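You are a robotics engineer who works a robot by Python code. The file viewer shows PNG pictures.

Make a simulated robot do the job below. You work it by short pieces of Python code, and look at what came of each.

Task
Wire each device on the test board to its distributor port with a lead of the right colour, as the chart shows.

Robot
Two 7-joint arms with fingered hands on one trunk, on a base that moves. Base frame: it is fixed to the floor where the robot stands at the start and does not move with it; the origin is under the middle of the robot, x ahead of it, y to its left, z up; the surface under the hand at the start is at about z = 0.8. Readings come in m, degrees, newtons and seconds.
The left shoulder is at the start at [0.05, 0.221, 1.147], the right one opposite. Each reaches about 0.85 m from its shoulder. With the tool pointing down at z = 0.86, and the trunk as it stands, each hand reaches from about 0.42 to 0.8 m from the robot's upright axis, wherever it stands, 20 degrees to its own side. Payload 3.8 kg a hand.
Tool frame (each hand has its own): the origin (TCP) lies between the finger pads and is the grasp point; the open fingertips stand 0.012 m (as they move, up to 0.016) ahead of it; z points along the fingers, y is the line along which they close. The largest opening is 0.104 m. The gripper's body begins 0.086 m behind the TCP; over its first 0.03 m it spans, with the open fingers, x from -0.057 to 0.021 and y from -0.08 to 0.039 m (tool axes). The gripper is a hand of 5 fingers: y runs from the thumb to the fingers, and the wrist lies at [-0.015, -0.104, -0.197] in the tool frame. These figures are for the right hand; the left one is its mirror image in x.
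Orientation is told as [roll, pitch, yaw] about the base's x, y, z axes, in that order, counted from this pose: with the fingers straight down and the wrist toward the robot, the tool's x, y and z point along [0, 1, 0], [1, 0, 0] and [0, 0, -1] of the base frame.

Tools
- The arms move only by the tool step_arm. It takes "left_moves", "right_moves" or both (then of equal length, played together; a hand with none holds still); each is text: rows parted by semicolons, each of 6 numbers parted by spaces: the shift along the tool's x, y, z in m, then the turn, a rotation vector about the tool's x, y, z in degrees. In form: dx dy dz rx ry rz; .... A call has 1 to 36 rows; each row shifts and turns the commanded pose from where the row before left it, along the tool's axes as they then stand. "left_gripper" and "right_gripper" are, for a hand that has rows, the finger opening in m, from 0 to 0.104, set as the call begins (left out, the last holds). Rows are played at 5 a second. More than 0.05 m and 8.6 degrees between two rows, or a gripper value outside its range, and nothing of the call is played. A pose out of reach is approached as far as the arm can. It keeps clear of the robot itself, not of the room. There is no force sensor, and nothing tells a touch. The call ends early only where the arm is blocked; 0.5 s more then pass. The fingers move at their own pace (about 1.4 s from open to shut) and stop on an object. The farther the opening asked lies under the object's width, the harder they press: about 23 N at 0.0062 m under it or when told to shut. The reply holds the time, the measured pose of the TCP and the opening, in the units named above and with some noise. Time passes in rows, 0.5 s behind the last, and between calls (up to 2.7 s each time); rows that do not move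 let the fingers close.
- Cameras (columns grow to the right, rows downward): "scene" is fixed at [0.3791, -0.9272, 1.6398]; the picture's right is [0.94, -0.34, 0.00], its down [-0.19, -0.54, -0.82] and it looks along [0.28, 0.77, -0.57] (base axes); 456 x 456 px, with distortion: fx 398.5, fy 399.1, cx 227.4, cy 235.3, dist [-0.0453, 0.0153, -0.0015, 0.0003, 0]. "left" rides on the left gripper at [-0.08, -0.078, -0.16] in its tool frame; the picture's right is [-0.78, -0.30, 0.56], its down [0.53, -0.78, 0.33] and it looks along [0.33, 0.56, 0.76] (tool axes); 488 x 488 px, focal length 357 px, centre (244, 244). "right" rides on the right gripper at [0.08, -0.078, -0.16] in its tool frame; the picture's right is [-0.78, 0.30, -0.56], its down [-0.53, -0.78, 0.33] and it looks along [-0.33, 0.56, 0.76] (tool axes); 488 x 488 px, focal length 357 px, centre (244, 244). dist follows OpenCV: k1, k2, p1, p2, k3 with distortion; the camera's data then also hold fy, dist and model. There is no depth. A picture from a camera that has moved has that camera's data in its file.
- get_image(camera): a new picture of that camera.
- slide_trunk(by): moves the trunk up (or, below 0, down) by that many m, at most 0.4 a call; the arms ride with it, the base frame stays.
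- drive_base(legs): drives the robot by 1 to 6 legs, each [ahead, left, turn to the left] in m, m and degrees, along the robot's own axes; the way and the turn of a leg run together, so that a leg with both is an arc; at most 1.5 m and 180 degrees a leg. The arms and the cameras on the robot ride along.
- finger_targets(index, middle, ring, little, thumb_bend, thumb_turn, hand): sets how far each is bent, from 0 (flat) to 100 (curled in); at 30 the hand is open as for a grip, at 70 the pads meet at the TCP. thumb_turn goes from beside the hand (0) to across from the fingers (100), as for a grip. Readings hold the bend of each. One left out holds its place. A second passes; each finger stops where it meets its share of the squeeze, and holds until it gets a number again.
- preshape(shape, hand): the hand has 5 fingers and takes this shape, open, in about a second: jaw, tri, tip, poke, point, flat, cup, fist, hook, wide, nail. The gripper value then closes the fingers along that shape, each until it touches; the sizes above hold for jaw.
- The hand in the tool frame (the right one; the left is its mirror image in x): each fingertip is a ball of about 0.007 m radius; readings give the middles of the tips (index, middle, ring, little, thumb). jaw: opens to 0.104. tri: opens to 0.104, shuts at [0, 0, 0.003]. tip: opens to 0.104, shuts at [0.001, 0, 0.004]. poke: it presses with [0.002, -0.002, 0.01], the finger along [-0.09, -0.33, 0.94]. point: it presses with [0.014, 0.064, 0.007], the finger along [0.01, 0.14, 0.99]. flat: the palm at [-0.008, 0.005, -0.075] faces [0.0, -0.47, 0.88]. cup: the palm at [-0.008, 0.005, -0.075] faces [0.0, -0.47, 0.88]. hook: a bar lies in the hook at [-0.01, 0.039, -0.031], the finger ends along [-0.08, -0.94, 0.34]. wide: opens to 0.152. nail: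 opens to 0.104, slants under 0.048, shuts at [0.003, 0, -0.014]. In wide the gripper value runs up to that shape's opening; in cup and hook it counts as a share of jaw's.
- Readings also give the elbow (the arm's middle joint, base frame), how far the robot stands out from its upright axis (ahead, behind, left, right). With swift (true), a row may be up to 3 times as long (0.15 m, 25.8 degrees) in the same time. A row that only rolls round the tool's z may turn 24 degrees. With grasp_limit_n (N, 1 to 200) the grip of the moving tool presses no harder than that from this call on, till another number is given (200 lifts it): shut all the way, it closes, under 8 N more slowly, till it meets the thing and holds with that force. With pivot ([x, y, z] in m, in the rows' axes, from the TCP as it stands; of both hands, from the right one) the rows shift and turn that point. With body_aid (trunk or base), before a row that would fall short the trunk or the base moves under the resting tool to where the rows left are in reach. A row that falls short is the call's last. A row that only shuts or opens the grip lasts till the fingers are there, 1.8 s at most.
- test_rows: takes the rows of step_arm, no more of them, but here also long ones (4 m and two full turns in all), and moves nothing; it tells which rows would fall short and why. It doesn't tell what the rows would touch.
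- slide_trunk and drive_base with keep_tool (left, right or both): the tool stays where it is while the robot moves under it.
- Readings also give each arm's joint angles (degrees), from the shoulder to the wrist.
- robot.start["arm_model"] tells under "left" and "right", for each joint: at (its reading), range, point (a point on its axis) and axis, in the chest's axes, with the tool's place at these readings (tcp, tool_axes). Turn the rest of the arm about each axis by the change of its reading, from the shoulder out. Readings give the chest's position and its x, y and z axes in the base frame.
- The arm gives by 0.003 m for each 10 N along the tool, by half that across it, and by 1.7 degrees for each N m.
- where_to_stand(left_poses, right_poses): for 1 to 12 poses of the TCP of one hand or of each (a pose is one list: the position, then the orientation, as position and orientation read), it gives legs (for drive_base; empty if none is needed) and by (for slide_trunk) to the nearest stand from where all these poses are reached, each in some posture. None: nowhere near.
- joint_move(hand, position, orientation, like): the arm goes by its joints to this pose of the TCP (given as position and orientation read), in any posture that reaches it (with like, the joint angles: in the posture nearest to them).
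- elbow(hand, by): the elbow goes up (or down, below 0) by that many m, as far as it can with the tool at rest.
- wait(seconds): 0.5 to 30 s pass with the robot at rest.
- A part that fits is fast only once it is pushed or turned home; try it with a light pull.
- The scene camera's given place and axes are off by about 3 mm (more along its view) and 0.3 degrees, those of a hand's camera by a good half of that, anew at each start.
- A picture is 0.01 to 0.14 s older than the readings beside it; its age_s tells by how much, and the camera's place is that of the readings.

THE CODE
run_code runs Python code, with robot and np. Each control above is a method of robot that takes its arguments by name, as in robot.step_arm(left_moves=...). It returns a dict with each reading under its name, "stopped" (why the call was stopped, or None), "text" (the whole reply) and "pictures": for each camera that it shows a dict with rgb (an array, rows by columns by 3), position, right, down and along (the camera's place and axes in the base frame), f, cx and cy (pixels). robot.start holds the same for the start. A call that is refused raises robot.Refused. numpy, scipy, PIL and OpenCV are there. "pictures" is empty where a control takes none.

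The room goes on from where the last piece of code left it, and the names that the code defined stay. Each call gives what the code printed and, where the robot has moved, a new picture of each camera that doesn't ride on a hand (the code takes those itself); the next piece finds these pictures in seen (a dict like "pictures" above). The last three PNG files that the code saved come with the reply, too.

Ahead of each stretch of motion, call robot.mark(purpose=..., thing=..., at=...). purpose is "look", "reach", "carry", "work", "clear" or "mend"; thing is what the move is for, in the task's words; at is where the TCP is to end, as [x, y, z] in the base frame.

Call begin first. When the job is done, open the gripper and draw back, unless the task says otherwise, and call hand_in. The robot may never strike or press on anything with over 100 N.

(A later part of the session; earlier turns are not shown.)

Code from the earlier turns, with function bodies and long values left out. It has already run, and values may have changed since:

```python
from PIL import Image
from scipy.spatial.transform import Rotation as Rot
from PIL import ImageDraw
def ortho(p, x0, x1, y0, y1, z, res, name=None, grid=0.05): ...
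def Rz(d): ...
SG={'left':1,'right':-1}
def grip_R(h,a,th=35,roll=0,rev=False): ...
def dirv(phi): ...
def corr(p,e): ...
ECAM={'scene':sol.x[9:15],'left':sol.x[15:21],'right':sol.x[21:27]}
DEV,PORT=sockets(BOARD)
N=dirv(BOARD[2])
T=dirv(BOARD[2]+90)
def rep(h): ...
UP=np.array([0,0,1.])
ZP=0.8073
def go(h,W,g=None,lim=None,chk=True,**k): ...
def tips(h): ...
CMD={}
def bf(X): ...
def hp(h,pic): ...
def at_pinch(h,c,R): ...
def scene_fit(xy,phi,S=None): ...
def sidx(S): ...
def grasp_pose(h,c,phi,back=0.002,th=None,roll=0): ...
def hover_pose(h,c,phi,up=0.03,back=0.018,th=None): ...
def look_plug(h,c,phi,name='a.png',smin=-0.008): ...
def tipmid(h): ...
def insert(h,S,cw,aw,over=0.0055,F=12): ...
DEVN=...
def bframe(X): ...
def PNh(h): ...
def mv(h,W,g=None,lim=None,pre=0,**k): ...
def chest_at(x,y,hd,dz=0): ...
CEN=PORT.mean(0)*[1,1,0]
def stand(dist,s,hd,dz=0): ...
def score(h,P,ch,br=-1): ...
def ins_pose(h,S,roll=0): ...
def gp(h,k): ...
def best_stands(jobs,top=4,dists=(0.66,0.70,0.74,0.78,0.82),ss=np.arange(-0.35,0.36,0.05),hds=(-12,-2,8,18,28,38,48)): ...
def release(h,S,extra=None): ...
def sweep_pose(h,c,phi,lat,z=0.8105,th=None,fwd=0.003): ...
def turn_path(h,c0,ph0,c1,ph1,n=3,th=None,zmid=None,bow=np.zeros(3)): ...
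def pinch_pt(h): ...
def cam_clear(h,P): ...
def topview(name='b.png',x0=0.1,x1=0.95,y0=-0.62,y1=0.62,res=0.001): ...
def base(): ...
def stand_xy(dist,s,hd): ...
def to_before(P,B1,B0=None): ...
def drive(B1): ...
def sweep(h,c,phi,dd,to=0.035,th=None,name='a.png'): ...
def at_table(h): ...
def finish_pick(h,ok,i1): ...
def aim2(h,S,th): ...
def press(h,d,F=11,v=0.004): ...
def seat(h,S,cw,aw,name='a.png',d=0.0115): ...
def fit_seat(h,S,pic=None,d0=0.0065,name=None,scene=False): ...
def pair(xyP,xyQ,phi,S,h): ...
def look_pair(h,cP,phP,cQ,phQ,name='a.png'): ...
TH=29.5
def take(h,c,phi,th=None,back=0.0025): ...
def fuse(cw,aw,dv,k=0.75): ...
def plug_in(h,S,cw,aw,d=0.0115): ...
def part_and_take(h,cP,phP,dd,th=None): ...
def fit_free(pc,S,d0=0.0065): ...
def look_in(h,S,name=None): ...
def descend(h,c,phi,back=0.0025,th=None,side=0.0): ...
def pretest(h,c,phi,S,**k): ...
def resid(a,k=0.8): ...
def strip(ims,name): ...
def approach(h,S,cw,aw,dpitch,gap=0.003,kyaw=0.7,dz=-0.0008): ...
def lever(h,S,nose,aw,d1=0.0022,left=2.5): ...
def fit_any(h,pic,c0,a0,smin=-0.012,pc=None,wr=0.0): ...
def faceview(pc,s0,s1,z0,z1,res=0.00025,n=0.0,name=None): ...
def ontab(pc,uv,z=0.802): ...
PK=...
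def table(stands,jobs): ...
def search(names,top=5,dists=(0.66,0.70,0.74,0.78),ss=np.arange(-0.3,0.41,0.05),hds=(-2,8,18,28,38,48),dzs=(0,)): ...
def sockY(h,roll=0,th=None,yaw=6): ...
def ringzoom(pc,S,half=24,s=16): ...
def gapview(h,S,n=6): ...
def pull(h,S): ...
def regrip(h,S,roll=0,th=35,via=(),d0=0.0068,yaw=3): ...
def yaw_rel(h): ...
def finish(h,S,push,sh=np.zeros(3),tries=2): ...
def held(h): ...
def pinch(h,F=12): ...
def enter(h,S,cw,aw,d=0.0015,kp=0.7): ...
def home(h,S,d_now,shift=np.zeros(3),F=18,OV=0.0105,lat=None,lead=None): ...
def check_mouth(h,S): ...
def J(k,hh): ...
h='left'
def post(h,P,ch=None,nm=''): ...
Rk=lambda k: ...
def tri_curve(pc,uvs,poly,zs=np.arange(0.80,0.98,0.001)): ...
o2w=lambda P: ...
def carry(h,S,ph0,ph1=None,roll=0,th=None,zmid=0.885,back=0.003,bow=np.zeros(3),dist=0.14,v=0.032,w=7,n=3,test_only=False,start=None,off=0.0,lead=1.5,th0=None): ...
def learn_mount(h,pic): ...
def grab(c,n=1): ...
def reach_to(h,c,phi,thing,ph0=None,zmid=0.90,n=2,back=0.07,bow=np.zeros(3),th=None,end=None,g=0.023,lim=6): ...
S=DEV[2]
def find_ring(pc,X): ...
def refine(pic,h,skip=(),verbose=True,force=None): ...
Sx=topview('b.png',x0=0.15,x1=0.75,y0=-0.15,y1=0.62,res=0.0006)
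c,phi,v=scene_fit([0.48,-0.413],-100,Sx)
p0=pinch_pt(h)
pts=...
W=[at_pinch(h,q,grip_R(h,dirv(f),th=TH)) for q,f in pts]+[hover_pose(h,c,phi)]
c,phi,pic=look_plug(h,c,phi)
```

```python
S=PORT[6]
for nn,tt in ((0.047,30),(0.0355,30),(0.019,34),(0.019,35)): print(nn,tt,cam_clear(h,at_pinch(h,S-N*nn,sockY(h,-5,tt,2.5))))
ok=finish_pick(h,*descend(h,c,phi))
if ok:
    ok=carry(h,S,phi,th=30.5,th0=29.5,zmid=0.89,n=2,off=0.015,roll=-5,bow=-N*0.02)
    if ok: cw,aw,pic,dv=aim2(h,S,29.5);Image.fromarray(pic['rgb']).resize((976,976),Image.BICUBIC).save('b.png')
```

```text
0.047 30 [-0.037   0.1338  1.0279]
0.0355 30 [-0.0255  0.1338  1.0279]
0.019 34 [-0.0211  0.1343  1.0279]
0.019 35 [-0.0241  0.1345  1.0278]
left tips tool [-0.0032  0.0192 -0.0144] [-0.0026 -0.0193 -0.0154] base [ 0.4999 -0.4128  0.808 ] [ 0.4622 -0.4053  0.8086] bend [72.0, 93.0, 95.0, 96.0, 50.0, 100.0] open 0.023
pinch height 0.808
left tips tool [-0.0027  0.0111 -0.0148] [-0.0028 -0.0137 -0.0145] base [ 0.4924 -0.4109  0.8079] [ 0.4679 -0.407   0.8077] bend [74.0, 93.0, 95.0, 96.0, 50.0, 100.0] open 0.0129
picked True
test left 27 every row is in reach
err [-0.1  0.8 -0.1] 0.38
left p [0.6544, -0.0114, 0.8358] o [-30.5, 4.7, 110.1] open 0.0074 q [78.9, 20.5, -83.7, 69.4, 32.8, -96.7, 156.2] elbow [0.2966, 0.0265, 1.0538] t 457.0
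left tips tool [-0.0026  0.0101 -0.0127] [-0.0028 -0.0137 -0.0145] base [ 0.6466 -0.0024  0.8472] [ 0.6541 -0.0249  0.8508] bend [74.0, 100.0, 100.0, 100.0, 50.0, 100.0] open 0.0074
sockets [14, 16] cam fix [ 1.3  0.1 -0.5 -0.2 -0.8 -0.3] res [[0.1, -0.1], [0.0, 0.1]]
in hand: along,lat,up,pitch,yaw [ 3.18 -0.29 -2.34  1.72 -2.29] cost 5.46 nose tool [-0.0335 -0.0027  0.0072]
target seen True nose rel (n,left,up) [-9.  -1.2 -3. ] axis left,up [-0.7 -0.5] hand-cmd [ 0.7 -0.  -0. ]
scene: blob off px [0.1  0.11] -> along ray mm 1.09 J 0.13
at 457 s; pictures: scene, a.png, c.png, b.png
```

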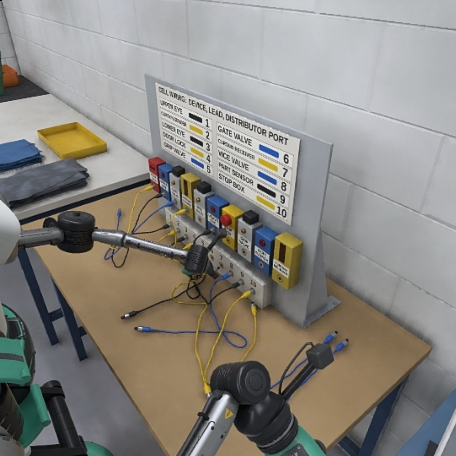

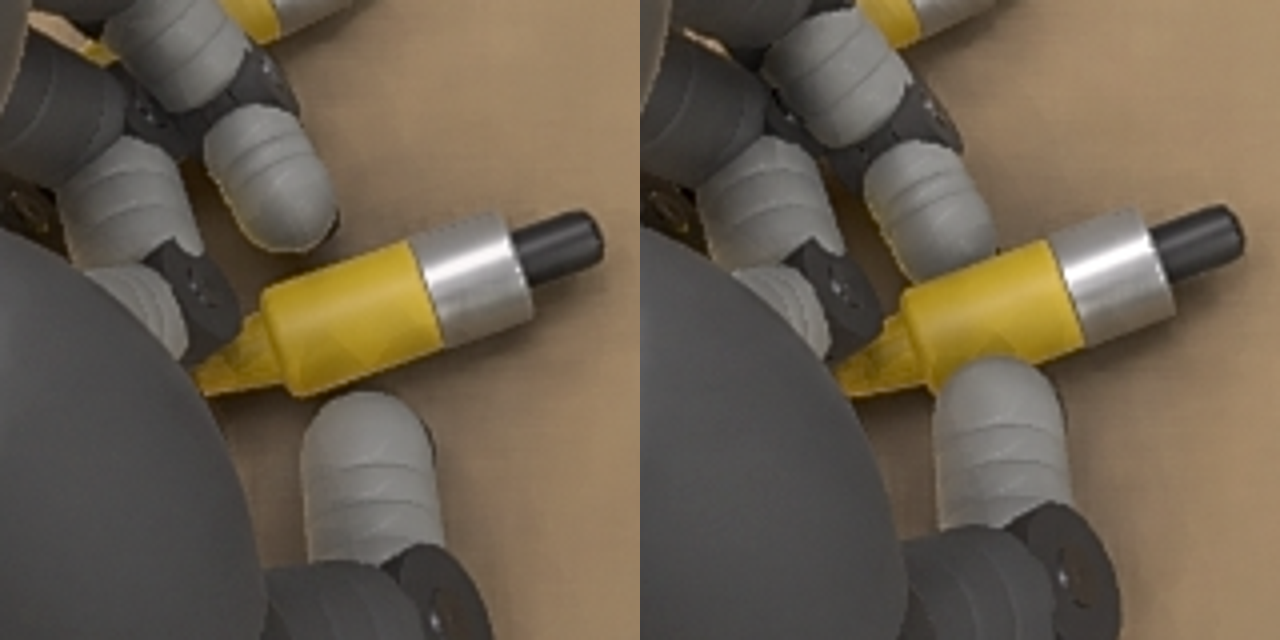

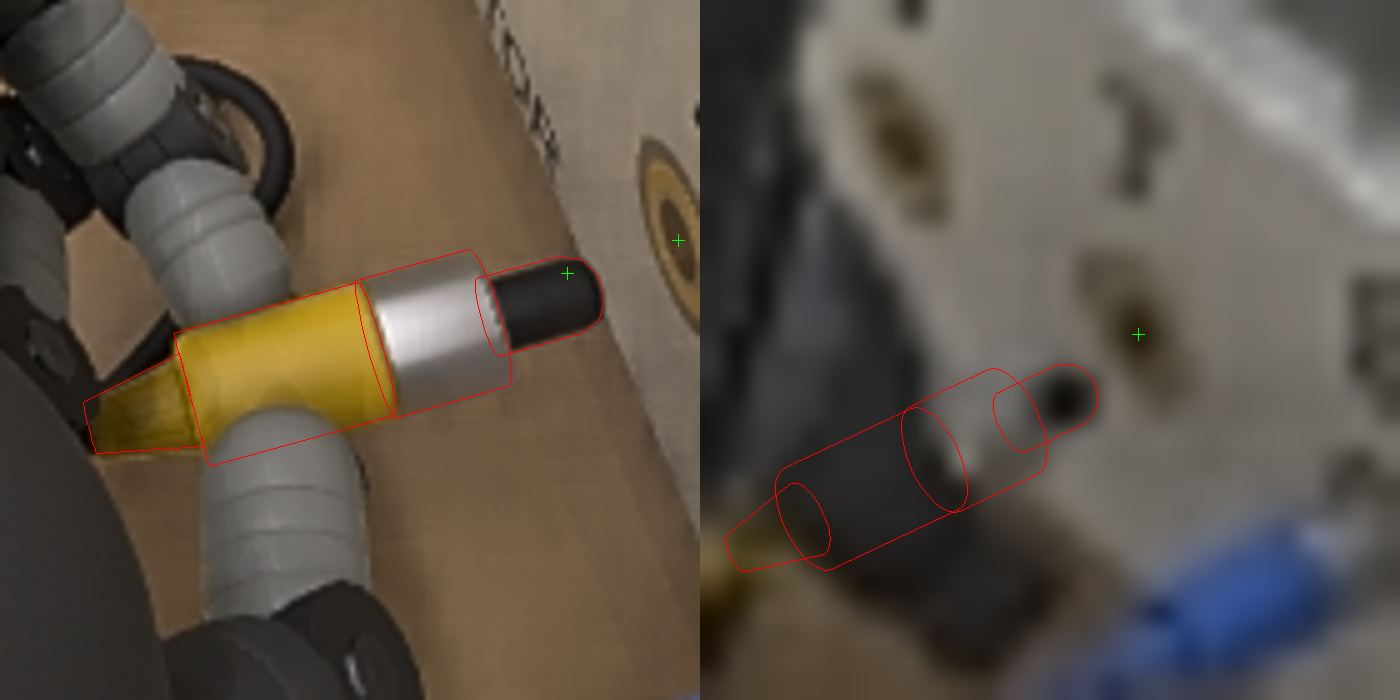

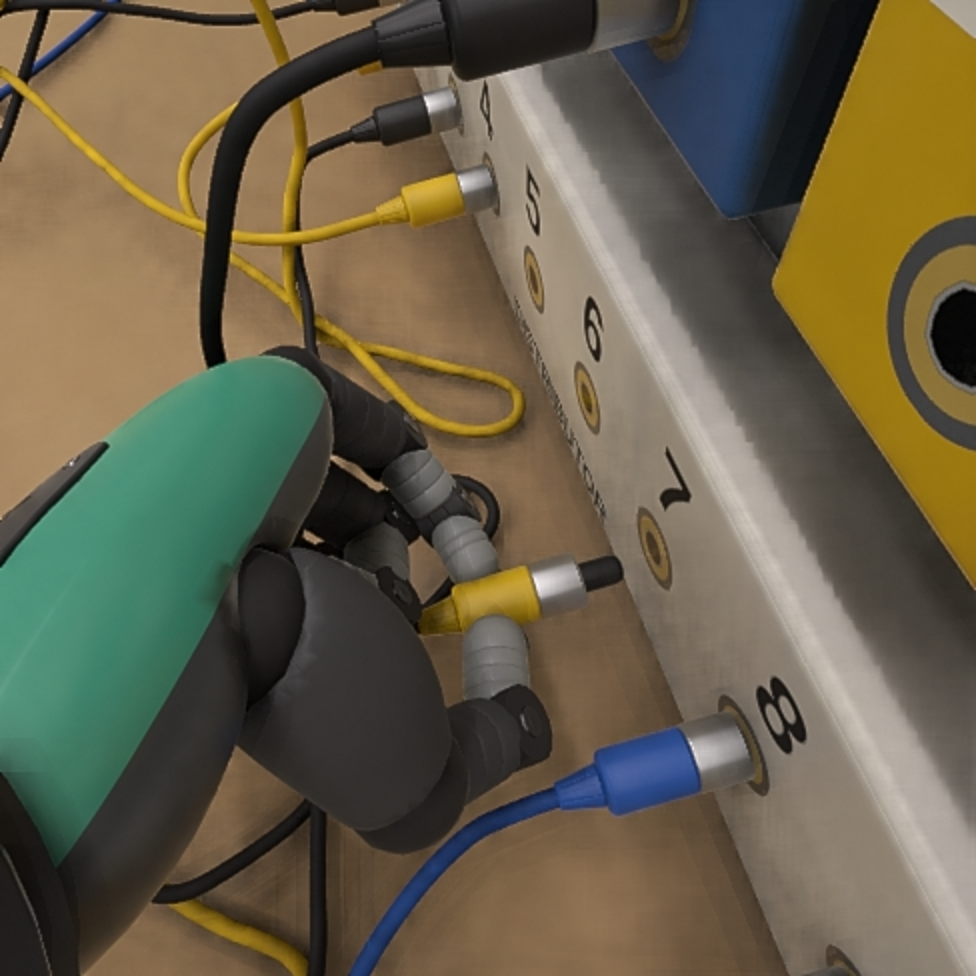

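```python
def enter(h,S,cw,aw,d=0.0015,kp=0.7,tilt=0):
    robot.mark(purpose='work',thing='plug into '+('port %d'%(sidx(S)-9) if sidx(S)>9 else DEVN[sidx(S)].lower()),at=(S-N*0.03).tolist())
    p,R=CMD[h];nose=cw+aw*0.034;yaw=np.degrees(np.arctan2(aw@T,aw@N));pit=np.degrees(np.arcsin(aw[2]));l0=yaw_rel(h)
    l1=np.clip(l0-SG[h]*yaw*0.8,0.5,5.5)
    if abs(yaw+SG[h]*(l1-l0))>4.5: l1=l0-SG[h]*(yaw-np.sign(yaw)*4.5)
    for k in np.arange(kp,-0.01,-0.1):
        dR=Rot.from_rotvec(T*np.radians(pit*k-tilt)).as_matrix()@Rz(SG[h]*(l1-l0))
        f=lambda d,dR=dR:(S+N*d+dR@(p-nose),dR@R)
        cc_=cam_clear(h,f(0.013));need=0.024 if abs(cc_[1]-0.108)<0.036 else 0.012
        if sidx(S)<10 or -cc_[0]>=need or pit<=0:break
    a2=dR@aw;print('pitch share',round(k,1),'lead',round(l1,1),'axis after',np.round(np.degrees([a2@T,a2[2]]),1),'camera at seat',cc_,'at mouth',cam_clear(h,f(d)))
    gap=-(nose-S)@N
    mv(h,[f(-min(gap*0.5,0.004)),f(d)],v=0.005,blend=0.003,ramp=1)
    c,a,dd=check_mouth(h,S);return a2,dd
def home(h,S,d_now,shift=np.zeros(3),F=18,OV=0.0105,lat=None,lead=None,tilt=0):
    p,R=CMD[h];ts=-T*SG[h];yr=yaw_rel(h);lead=max(yr,2.5) if lead is None else lead;lat=np.clip(4.2-0.75*lead,-2,4.5)*1e-3 if lat is None else lat
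    c0=pinch_pt(h);R2=Rot.from_rotvec(-T*np.radians(tilt)).as_matrix()@Rz(SG[h]*(lead-yr))@R
    dl=ts*(lat-(c0-S)@ts);d0=ts*(0.0008-(c0-S)@ts);up=UP*shift[2];print('thumb lead',round(yr,1),'->',round(lead,1),'lateral step',round(dl@ts*1e3,1),'up',round(up[2]*1e3,1))
    a1=max(0.0062-d_now,0.001);print('camera at seat',cam_clear(h,at_pinch(h,S-N*0.02,R2)))
    mv(h,[at_pinch(h,c0+up*0.6+d0*0.8+N*a1,R2),at_pinch(h,c0+up+dl*0.9+N*(a1+0.006),R2),at_pinch(h,c0+up+dl+N*(0.0112-d_now+OV),R2)],g=0.0,lim=F,pre=1,v=0.0035,w=3,ramp=1,blend=0.001)
    return finish(h,S,0,tries=3)
cw,aw=fuse(cw,aw,dv*0.4)
a2,d=enter(h,S,cw,aw,tilt=2.0)
```

```text
pitch share 0.7 lead 2.0 axis after [-0.1  1.7] camera at seat [-0.0255  0.1332  1.0296] at mouth [-0.037   0.1332  1.0296]
lag -0.7 tipmid [-36.2   1.4   0.4] open 0.007 depth 1.8 yaw,pitch [-2.7  6.4] lat 0.1 cost 7.5 tipmid-centre [-4.3 -0.2  3.8] nsock 2
cmd pinch [-36.7   0.8   1.6]
at 459 s; pictures: scene, a.png
```

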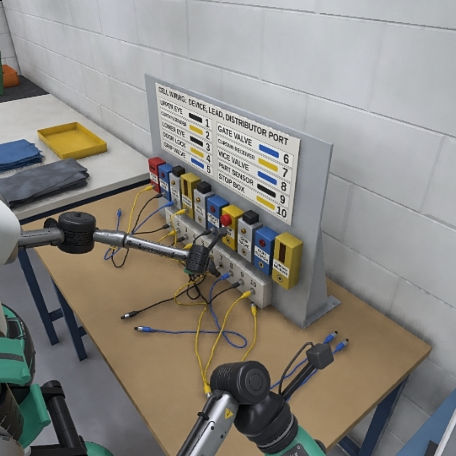

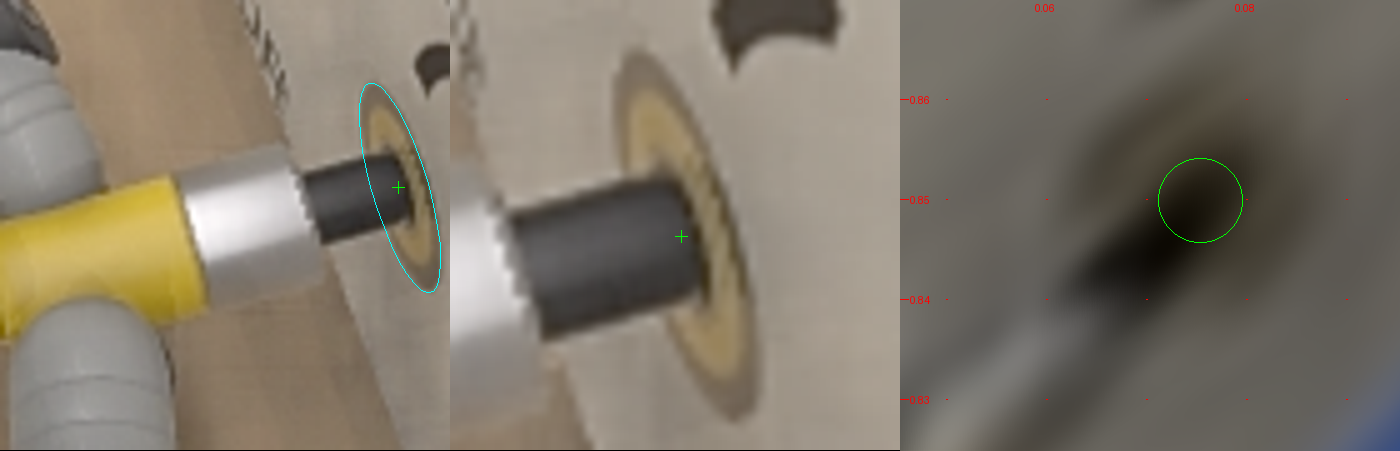

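```python
ok=home(h,S,0.0016,UP*0.0008,OV=0.0112,tilt=2.5)
```

```text
thumb lead 1.7 -> 2.5 lateral step 3.1 up 0.8
camera at seat [-0.0273  0.134   1.028 ]
lag 5.6 tipmid [-21.5   0.6   1.4] open 0.0075 depth 12.0 yaw,pitch [0.  2.4] lat 0.3 cost 5.5 tipmid-centre [0.5 0.3 2.3] nsock 2
   cmd pinch [-15.9  -2.3   2.4] index ahead 5.4
lag -2.8 tipmid [-23.8   0.    0.9] open 0.0076 depth 11.9 yaw,pitch [1.7 4.3] lat 0.1 cost 5.5 tipmid-centre [-1.8  0.6  2.6] nsock 2
HOME camera [-0.032   0.1329  1.0287]
at 463 s; pictures: scene, a.png
```

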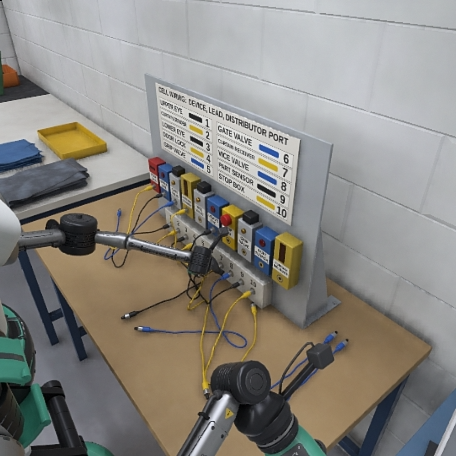

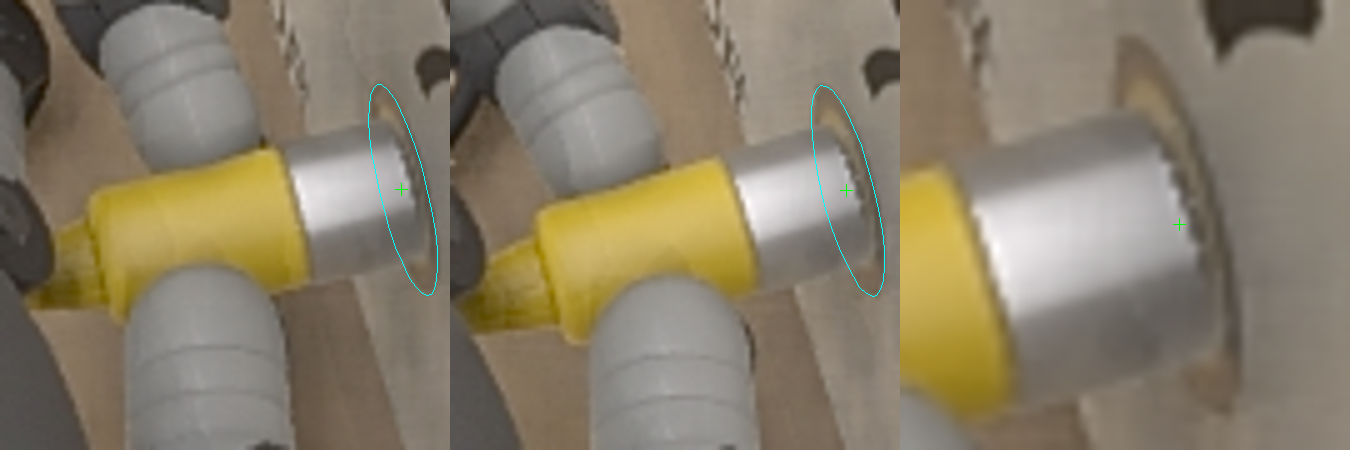

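```python
release(h,S)
b=base();Mb=Rz(b[2]);park=np.r_[b[:2],0]+Mb@np.array([0.36,0.50,1.08]);Rp=grip_R(h,dirv(b[2]-5),th=29.5)
robot.mark(purpose='clear',thing='left hand out of the way',at=park.tolist())
p,R=CMD[h];print(park,'n',(park-CEN)@N)
go(h,[(p-N*0.09+UP*0.03,R),(p-N*0.19+T*0.07+UP*0.13,Rp),(park,Rp)],g=0.03,v=0.045,blend=0.06)
Sx=topview('b.png',x0=0.15,x1=0.98,y0=-0.52,y1=0.58,res=0.0008)
pr=grab('right',3);Image.fromarray(pr['rgb']).resize((976,976),Image.BICUBIC).save('a.png')
```

```text
[0.281  0.2369 1.08  ] n -0.31851437440070124
test left 15 every row is in reach
err [ 0.7 -0.  -1.1] 0.25
left p [0.2817, 0.2369, 1.0789] o [-29.6, 0.2, 99.4] open 0.0299 q [116.6, 117.3, -82.4, 137.2, 58.7, -94.4, 106.4] elbow [-0.1159, 0.1236, 1.1127] t 468.7
at 469 s; pictures: scene, b.png, a.png
```

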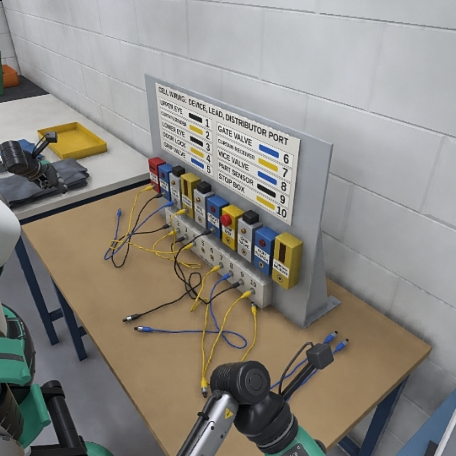

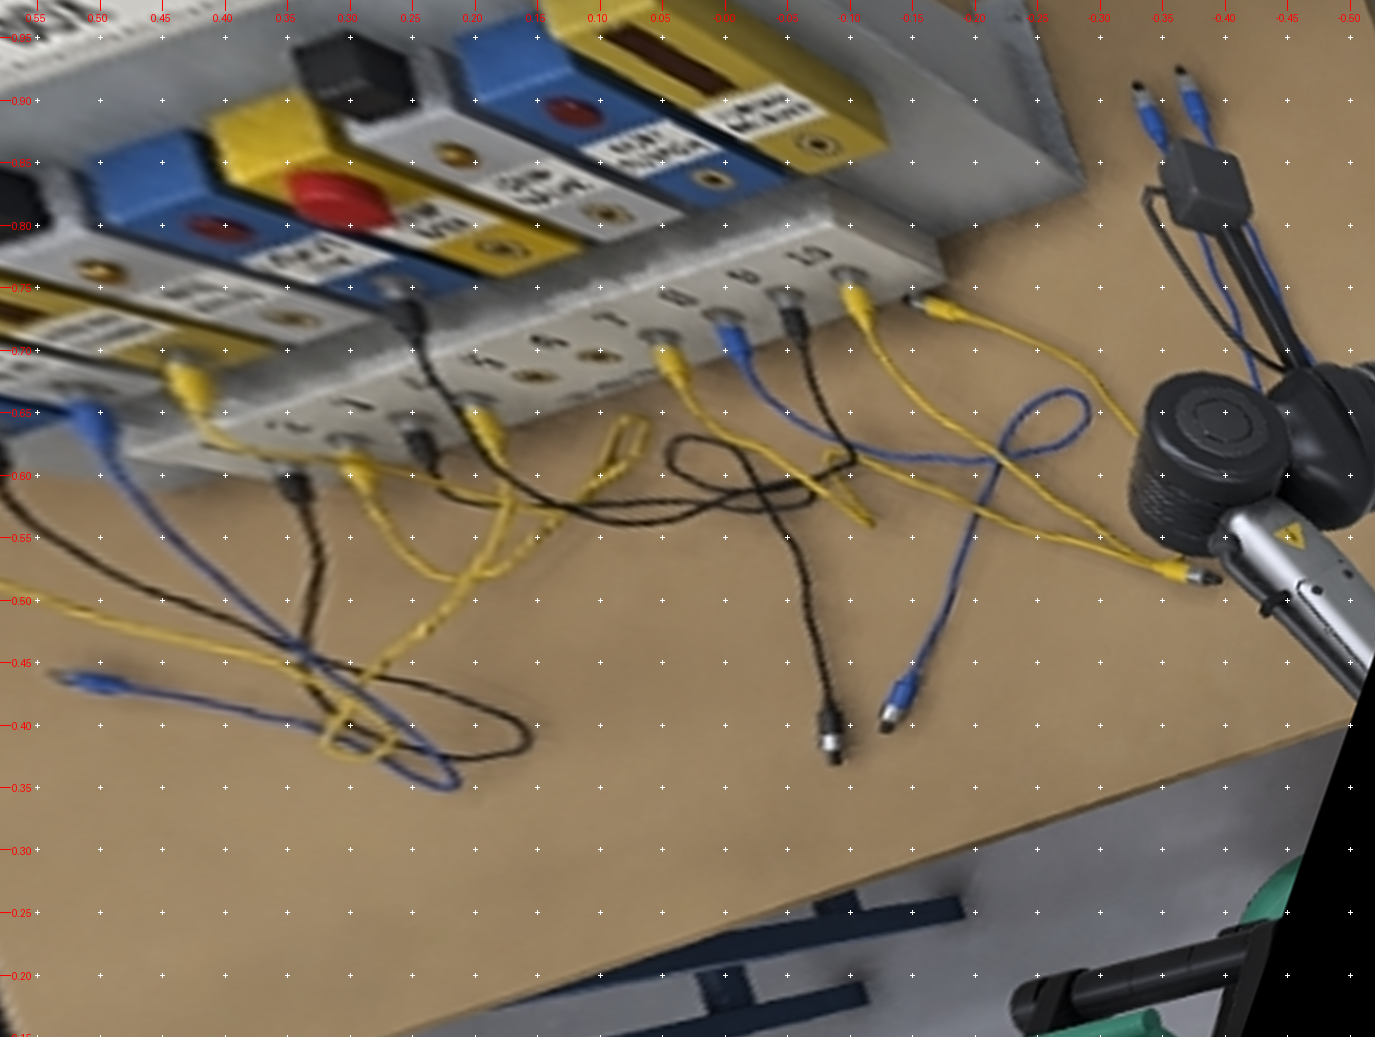

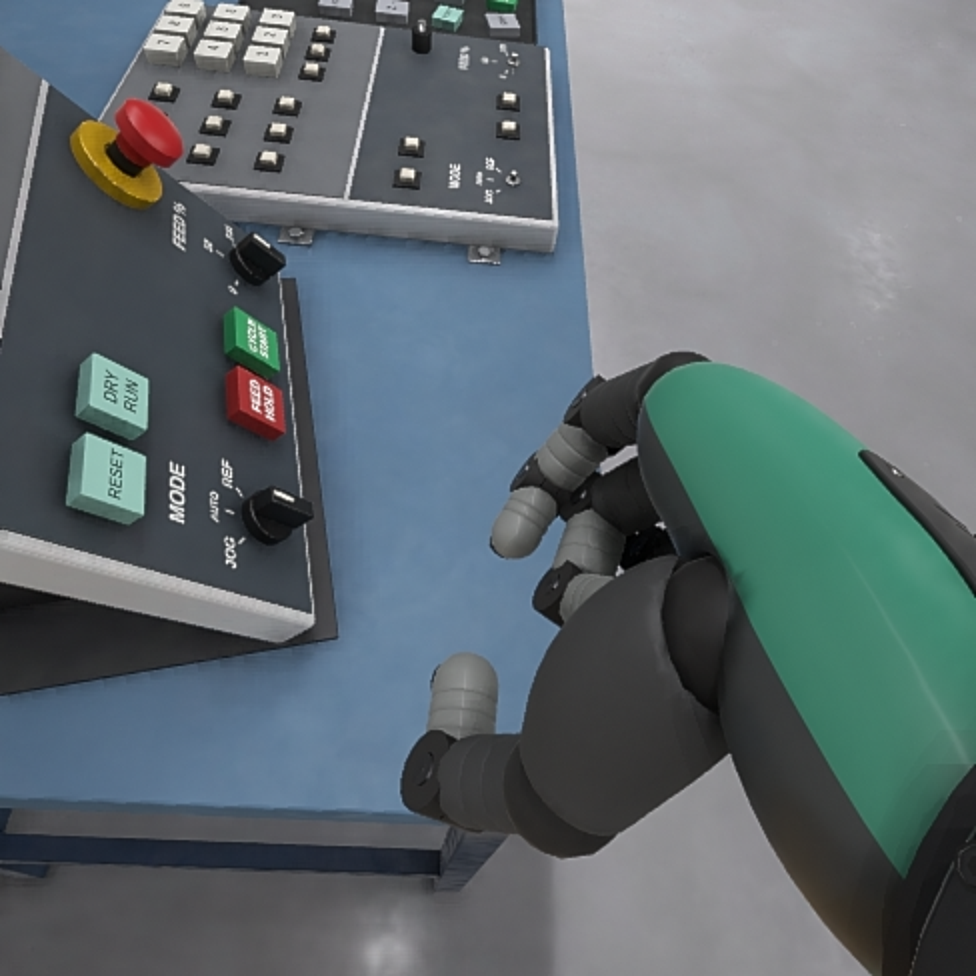

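```python
ns=lambda n,s,z=ZP:np.r_[(CEN+N*n-T*s)[:2],z]
NS=lambda X:np.round([(np.r_[X[:2],0]-np.r_[CEN[:2],0])@N,-(np.r_[X[:2],0]-np.r_[CEN[:2],0])@T],3)
PK.update({'Y3b':((0.525,-0.36),255),'K3f':((0.40,-0.083),188),'B2f':((0.425,-0.143),150),'Y4h':(ns(-0.045,0.325)[:2],35),'Y4f':((0.66,-0.24),40),'B3a':((0.645,-0.45),60),'B3a2':(ns(-0.39,0.48)[:2],75),'B3n':(ns(-0.11,0.46)[:2],18),'B3s':(ns(-0.22,0.42)[:2],272),'B1b':((0.434,0.50),78)})
names=['Y4h r','Y4f r','D7 r','Y3b r','D10 r','K3f r','D9 r','B3a r','B3a2 r','B3n r','P5 r','D8 r']
kw=dict(dists=(0.66,0.68,0.70,0.72,0.74,0.76),ss=np.arange(-0.15,0.2,0.025),hds=(18,23,28,33,38,43,48))
search(names,top=6,**kw);search(names+['B3s r'],top=4,**kw);search(names,top=3,dzs=(0.06,),**kw)
for X in [(0.89,-0.338),(0.90,-0.372),(0.617,-0.46),(0.835,-0.285),(0.525,-0.36),(0.735,-0.175),(0.775,-0.175)]:print(X,NS(np.array(X)))
```

```text
['Y4h r', 'Y4f r', 'D7 r', 'Y3b r', 'D10 r', 'K3f r', 'D9 r', 'B3a r', 'B3a2 r', 'B3n r', 'P5 r', 'D8 r']
   10 0.74 0.02 43 0 [41, 34, 10, 10, 23, 40, 18, 39, 21, 39, 13, 13]
   9 0.72 -0.0 38 0 [42, 33, 10, 9, 24, 39, 18, 41, 24, 40, 13, 13]
   9 0.68 -0.03 28 0 [42, 32, 9, 9, 24, 38, 18, 41, 29, 40, 10, 13]
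   9 0.72 0.02 38 0 [39, 33, 9, 11, 22, 39, 16, 37, 21, 38, 11, 12]
   9 0.7 -0.0 33 0 [41, 32, 9, 10, 23, 38, 17, 39, 26, 38, 12, 12]
   9 0.66 -0.03 23 0 [41, 32, 9, 10, 24, 37, 18, 40, 27, 39, 10, 12]
['Y4h r', 'Y4f r', 'D7 r', 'Y3b r', 'D10 r', 'K3f r', 'D9 r', 'B3a r', 'B3a2 r', 'B3n r', 'P5 r', 'D8 r', 'B3s r']
   6 0.7 -0.1 43 0 [49, 33, 12, 6, 33, 34, 25, 42, 33, 46, 8, 18, 6]
   6 0.72 0.05 43 0 [37, 29, 6, 13, 19, 36, 13, 32, 14, 36, 12, 9, 6]
   6 0.74 0.07 48 0 [36, 30, 7, 13, 19, 37, 13, 31, 12, 36, 7, 9, 6]
   6 0.68 -0.1 38 0 [47, 31, 10, 7, 31, 33, 20, 44, 33, 47, 7, 16, 6]
['Y4h r', 'Y4f r', 'D7 r', 'Y3b r', 'D10 r', 'K3f r', 'D9 r', 'B3a r', 'B3a2 r', 'B3n r', 'P5 r', 'D8 r']
   11 0.76 -0.0 48 0.06 [41, 44, 12, 11, 27, 48, 21, 45, 23, 42, 12, 16]
   11 0.7 -0.05 33 0.06 [42, 42, 11, 12, 28, 46, 22, 44, 32, 42, 17, 16]
   11 0.66 -0.08 23 0.06 [42, 42, 11, 11, 29, 46, 22, 43, 36, 42, 15, 16]
(0.89, -0.338) [0.078 0.459]
(0.9, -0.372) [0.077 0.494]
(0.617, -0.46) [-0.219  0.489]
(0.835, -0.285) [0.043 0.391]
(0.525, -0.36) [-0.275  0.365]
(0.735, -0.175) [-0.018  0.256]
(0.775, -0.175) [0.02  0.268]
at 469 s; pictures: none, as the robot has not moved
```

```python
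h='right';B1=stand_xy(0.72,0.01,38)
robot.mark(purpose='reach',thing='free plug of the yellow lead in port 10',at=ns(-0.045,0.325).tolist())
drive(B1);rep('right');rep('left')
Sx=topview('b.png',x0=0.3,x1=0.98,y0=-0.55,y1=0.15,res=0.0006)
pic=grab('right',3);Image.fromarray(pic['rgb']).resize((976,976),Image.BICUBIC).save('a.png')
ortho(corr(pic,ECAM[h]),0.45,0.98,-0.55,-0.05,0.803,0.0005,'c.png');
```

```text
base [-0.0034 -0.1642 37.6   ] wanted [-0.0091 -0.1634 38.    ] t 470.7
right p [0.6609, -0.3221, 1.0491] o [29.3, 0.0, -64.4] open 0.029 q [97.7, 97.4, -77.0, 121.4, 50.0, -99.9, 127.9] elbow [0.3397, -0.5486, 1.1502] t 470.7
left p [-0.0289, 0.4513, 1.0775] o [-29.6, 0.2, 123.0] open 0.0299 q [116.5, 117.1, -82.5, 137.2, 58.5, -94.5, 106.6] elbow [-0.347, 0.1944, 1.1162] t 470.7
at 471 s; pictures: scene, b.png, a.png, c.png
```

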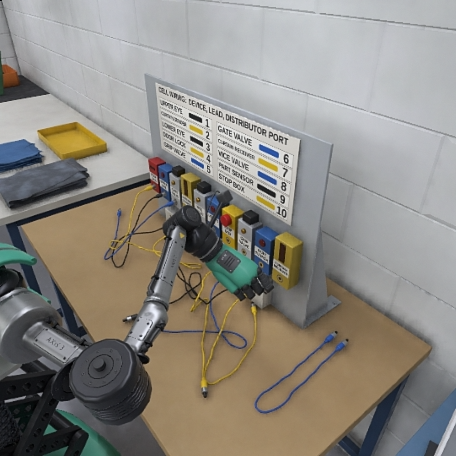

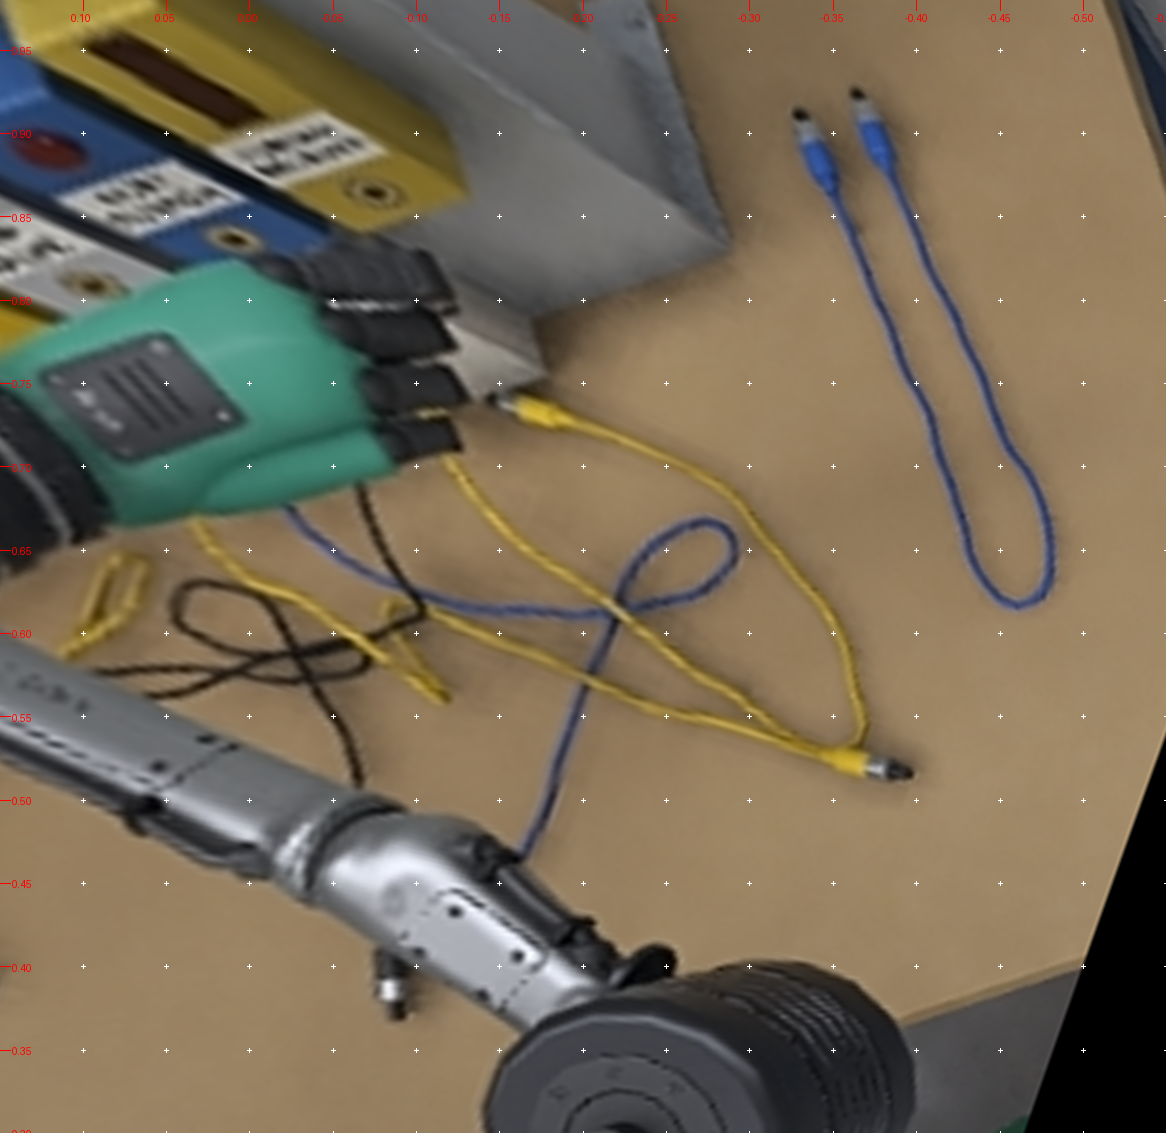

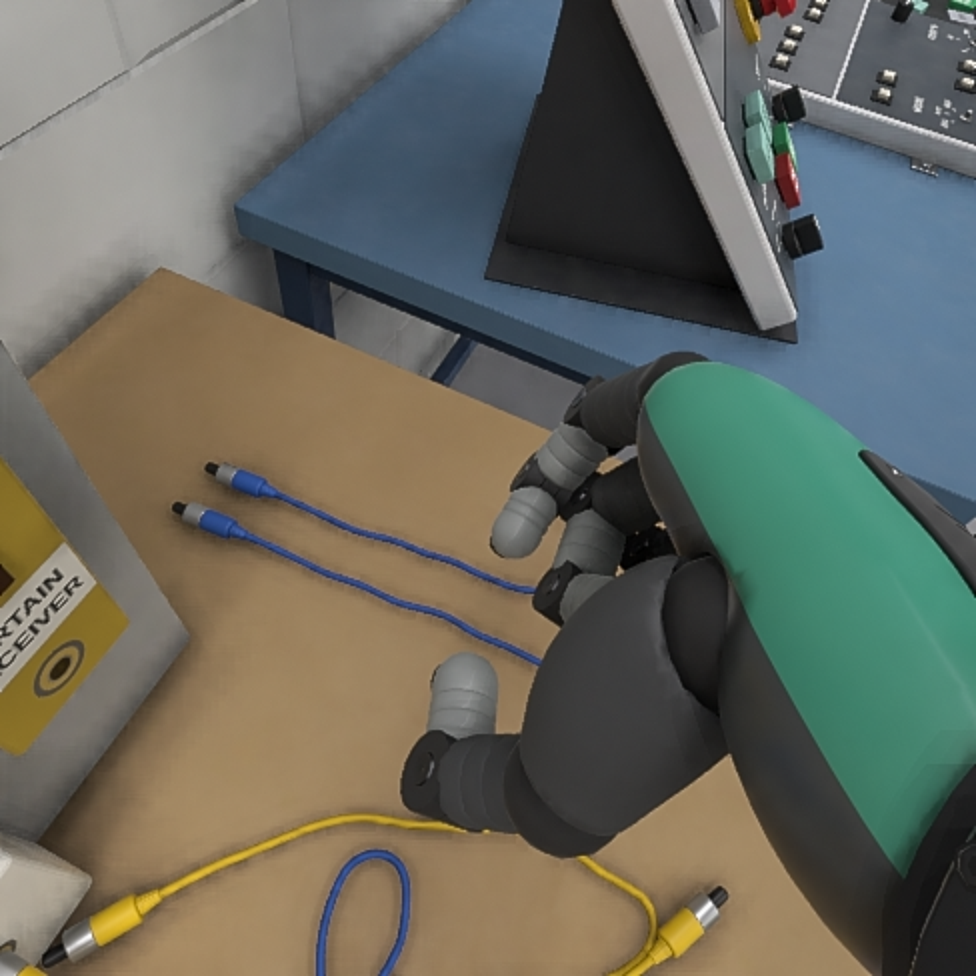

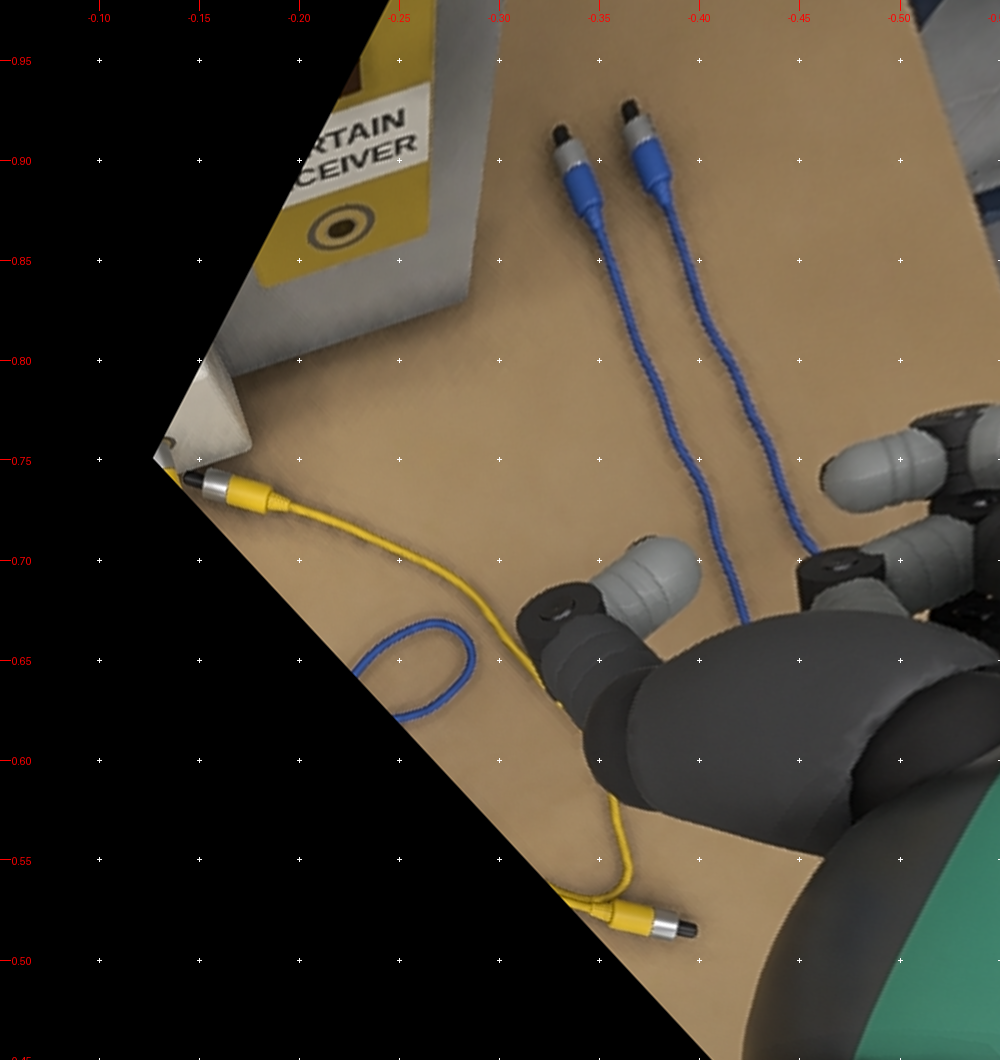

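```python
Rd=grip_R(h,dirv(45),th=22);A0=np.array([0.742,-0.223,0.8075]);A1=A0+np.array([-0.85,-0.53,0])*0.10
print('camera',cam_clear(h,at_pinch(h,A0,Rd)),NS(A0),NS(A1))
robot.mark(purpose='reach',thing='cord of the yellow lead in port 10',at=A0.tolist())
go(h,[at_pinch(h,A0-N*0.06-T*0.01+UP*0.11,grip_R(h,dirv(40),th=25)),at_pinch(h,A0-N*0.006+UP*0.035,Rd),at_pinch(h,A0+UP*0.012,Rd)],g=0.004,lim=6,v=0.04,blend=0.03)
pic=grab(h,2);Image.fromarray(pic['rgb']).resize((976,976),Image.BICUBIC).save('a.png');tips(h)
```

```text
camera [-0.029   0.2247  0.9772] [-0.026  0.303] [-0.123  0.327]
test right 10 every row is in reach
err [ 1.7 -1.3 -0.1] 0.14
right p [0.7461, -0.223, 0.8048] o [22.1, 0.0, -44.9] open 0.005 q [78.8, 71.7, -92.6, 90.8, 37.4, -65.7, 128.9] elbow [0.425, -0.4571, 1.1045] t 473.5
right tips tool [ 0.0037  0.0087 -0.0142] [ 0.0026 -0.0102 -0.0146] base [ 0.7509 -0.2305  0.8193] [ 0.7367 -0.218   0.8193] bend [75.0, 93.0, 95.0, 96.0, 50.0, 100.0] open 0.005
at 474 s; pictures: scene, a.png
```

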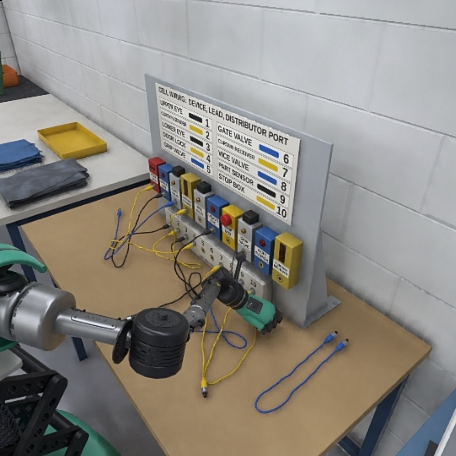

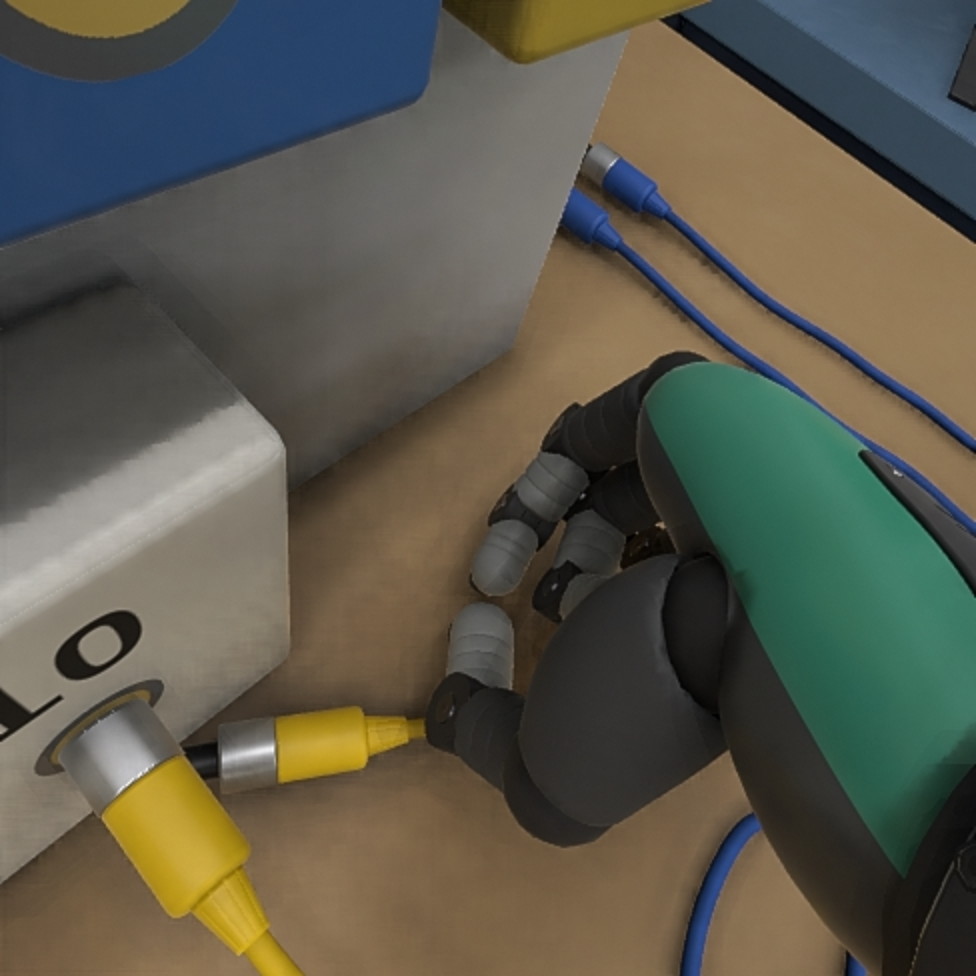

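```python
robot.mark(purpose='work',thing='draw the yellow plug out by its cord',at=A1.tolist())
A0[2]=A1[2]=0.8078
go(h,[at_pinch(h,A0,Rd),at_pinch(h,A1,Rd),at_pinch(h,A1+UP*0.035+np.array([0.012,0.008,0]),Rd)],v=0.014,blend=0.006,ramp=1.5)
pic=grab(h,2);Image.fromarray(pic['rgb']).resize((976,976),Image.BICUBIC).save('a.png')
ortho(corr(pic,ECAM[h]),0.55,0.85,-0.4,-0.1,0.806,0.0004,'c.png');
```

```text
test right 12 every row is in reach
err [-1.1 -0.4 -0.6] 0.14
right p [0.6703, -0.2671, 0.8276] o [22.1, 0.0, -44.9] open 0.0053 q [75.2, 87.5, -90.1, 112.8, 34.5, -70.2, 133.6] elbow [0.3805, -0.5168, 1.129] t 476.4
at 477 s; pictures: scene, a.png, c.png
```

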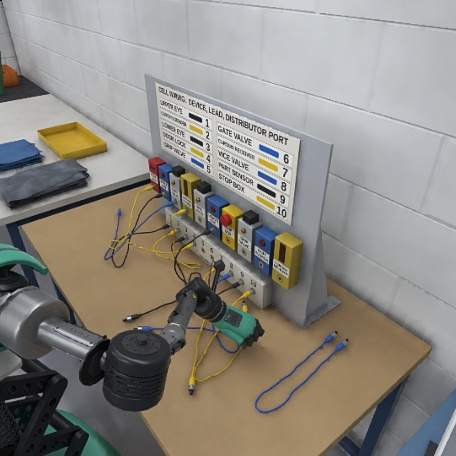

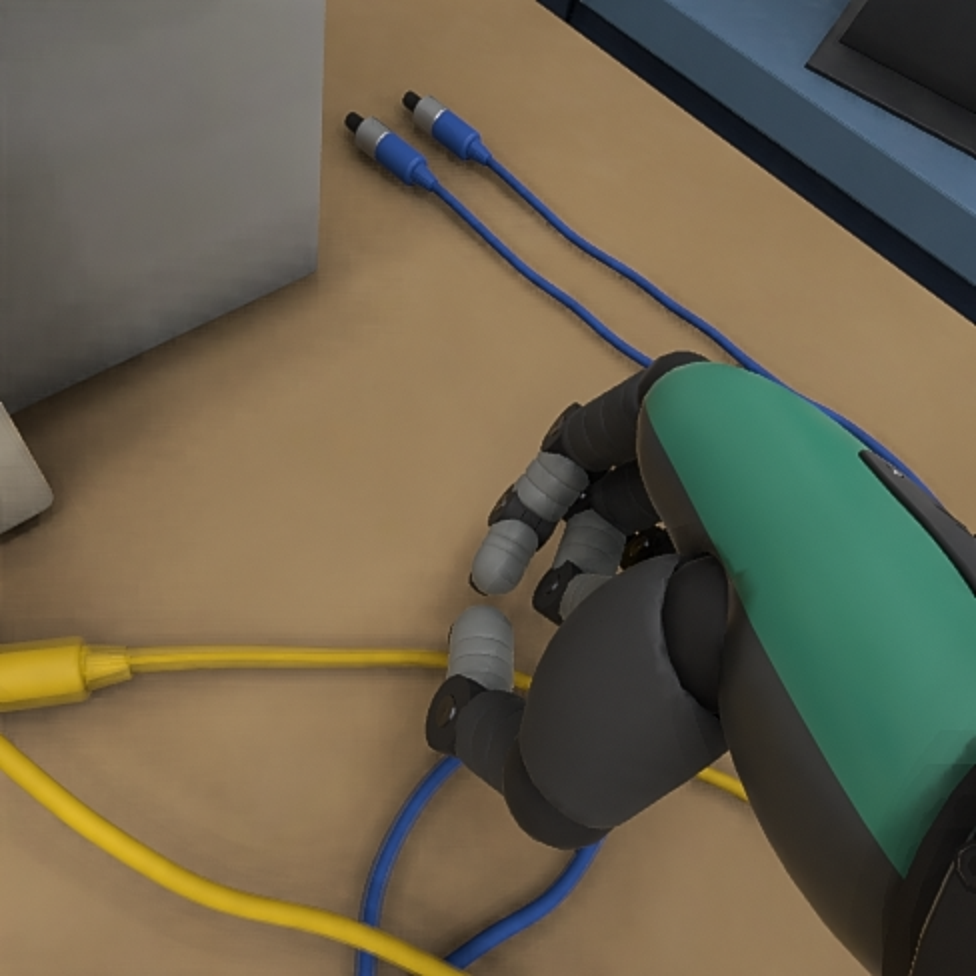

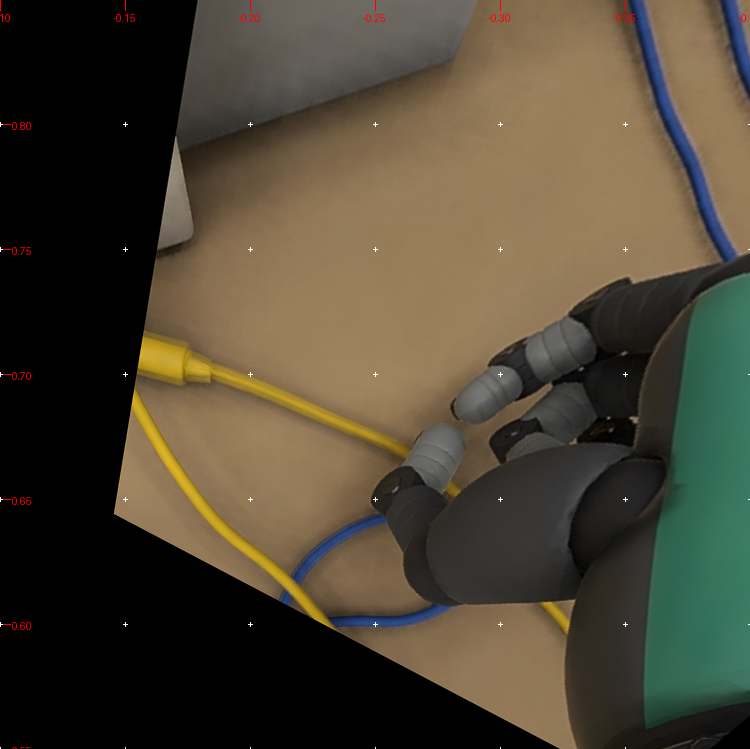

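```python
A=np.array([0.690,-0.212,ZP]);G=grasp_pose(h,A,66,back=0,th=25)
robot.mark(purpose='reach',thing='cord just behind the yellow plug',at=G[0].tolist())
go(h,[(G[0]+UP*0.028-dirv(66)*0.008,G[1]),(G[0]+UP*0.012,G[1])],g=0.016,lim=6,v=0.02,blend=0.012,ramp=1.5)
pic=grab(h,2);Image.fromarray(pic['rgb']).resize((976,976),Image.BICUBIC).save('a.png');F=tips(h)
pc=corr(pic,ECAM[h]);im=ortho(pc,0.65,0.75,-0.26,-0.14,0.8055,0.00015);I=Image.fromarray(im);dr=ImageDraw.Draw(I)
p,R=hp(h,pic)
for X in (p+R@F[0],p+R@F[4]):
    u=(-0.14-X[1])/0.00015;v=(0.75-X[0])/0.00015;dr.ellipse([u-47,v-47,u+47,v+47],outline=(0,255,0))
I.save('c.png')
```

```text
test right 6 every row is in reach
err [-0.7  0.1  0.2] 0.44
right p [0.6914, -0.2091, 0.8048] o [25.1, 0.3, -23.7] open 0.0162 q [72.4, 83.2, -90.4, 105.0, 31.2, -49.5, 121.3] elbow [0.3918, -0.5025, 1.1175] t 478.8
right tips tool [ 0.0031  0.0153 -0.0135] [ 0.0018 -0.016  -0.0147] base [ 0.7043 -0.218   0.8183] [ 0.675  -0.2069  0.819 ] bend [73.0, 93.0, 95.0, 96.0, 50.0, 100.0] open 0.0162
at 479 s; pictures: scene, a.png, c.png
```

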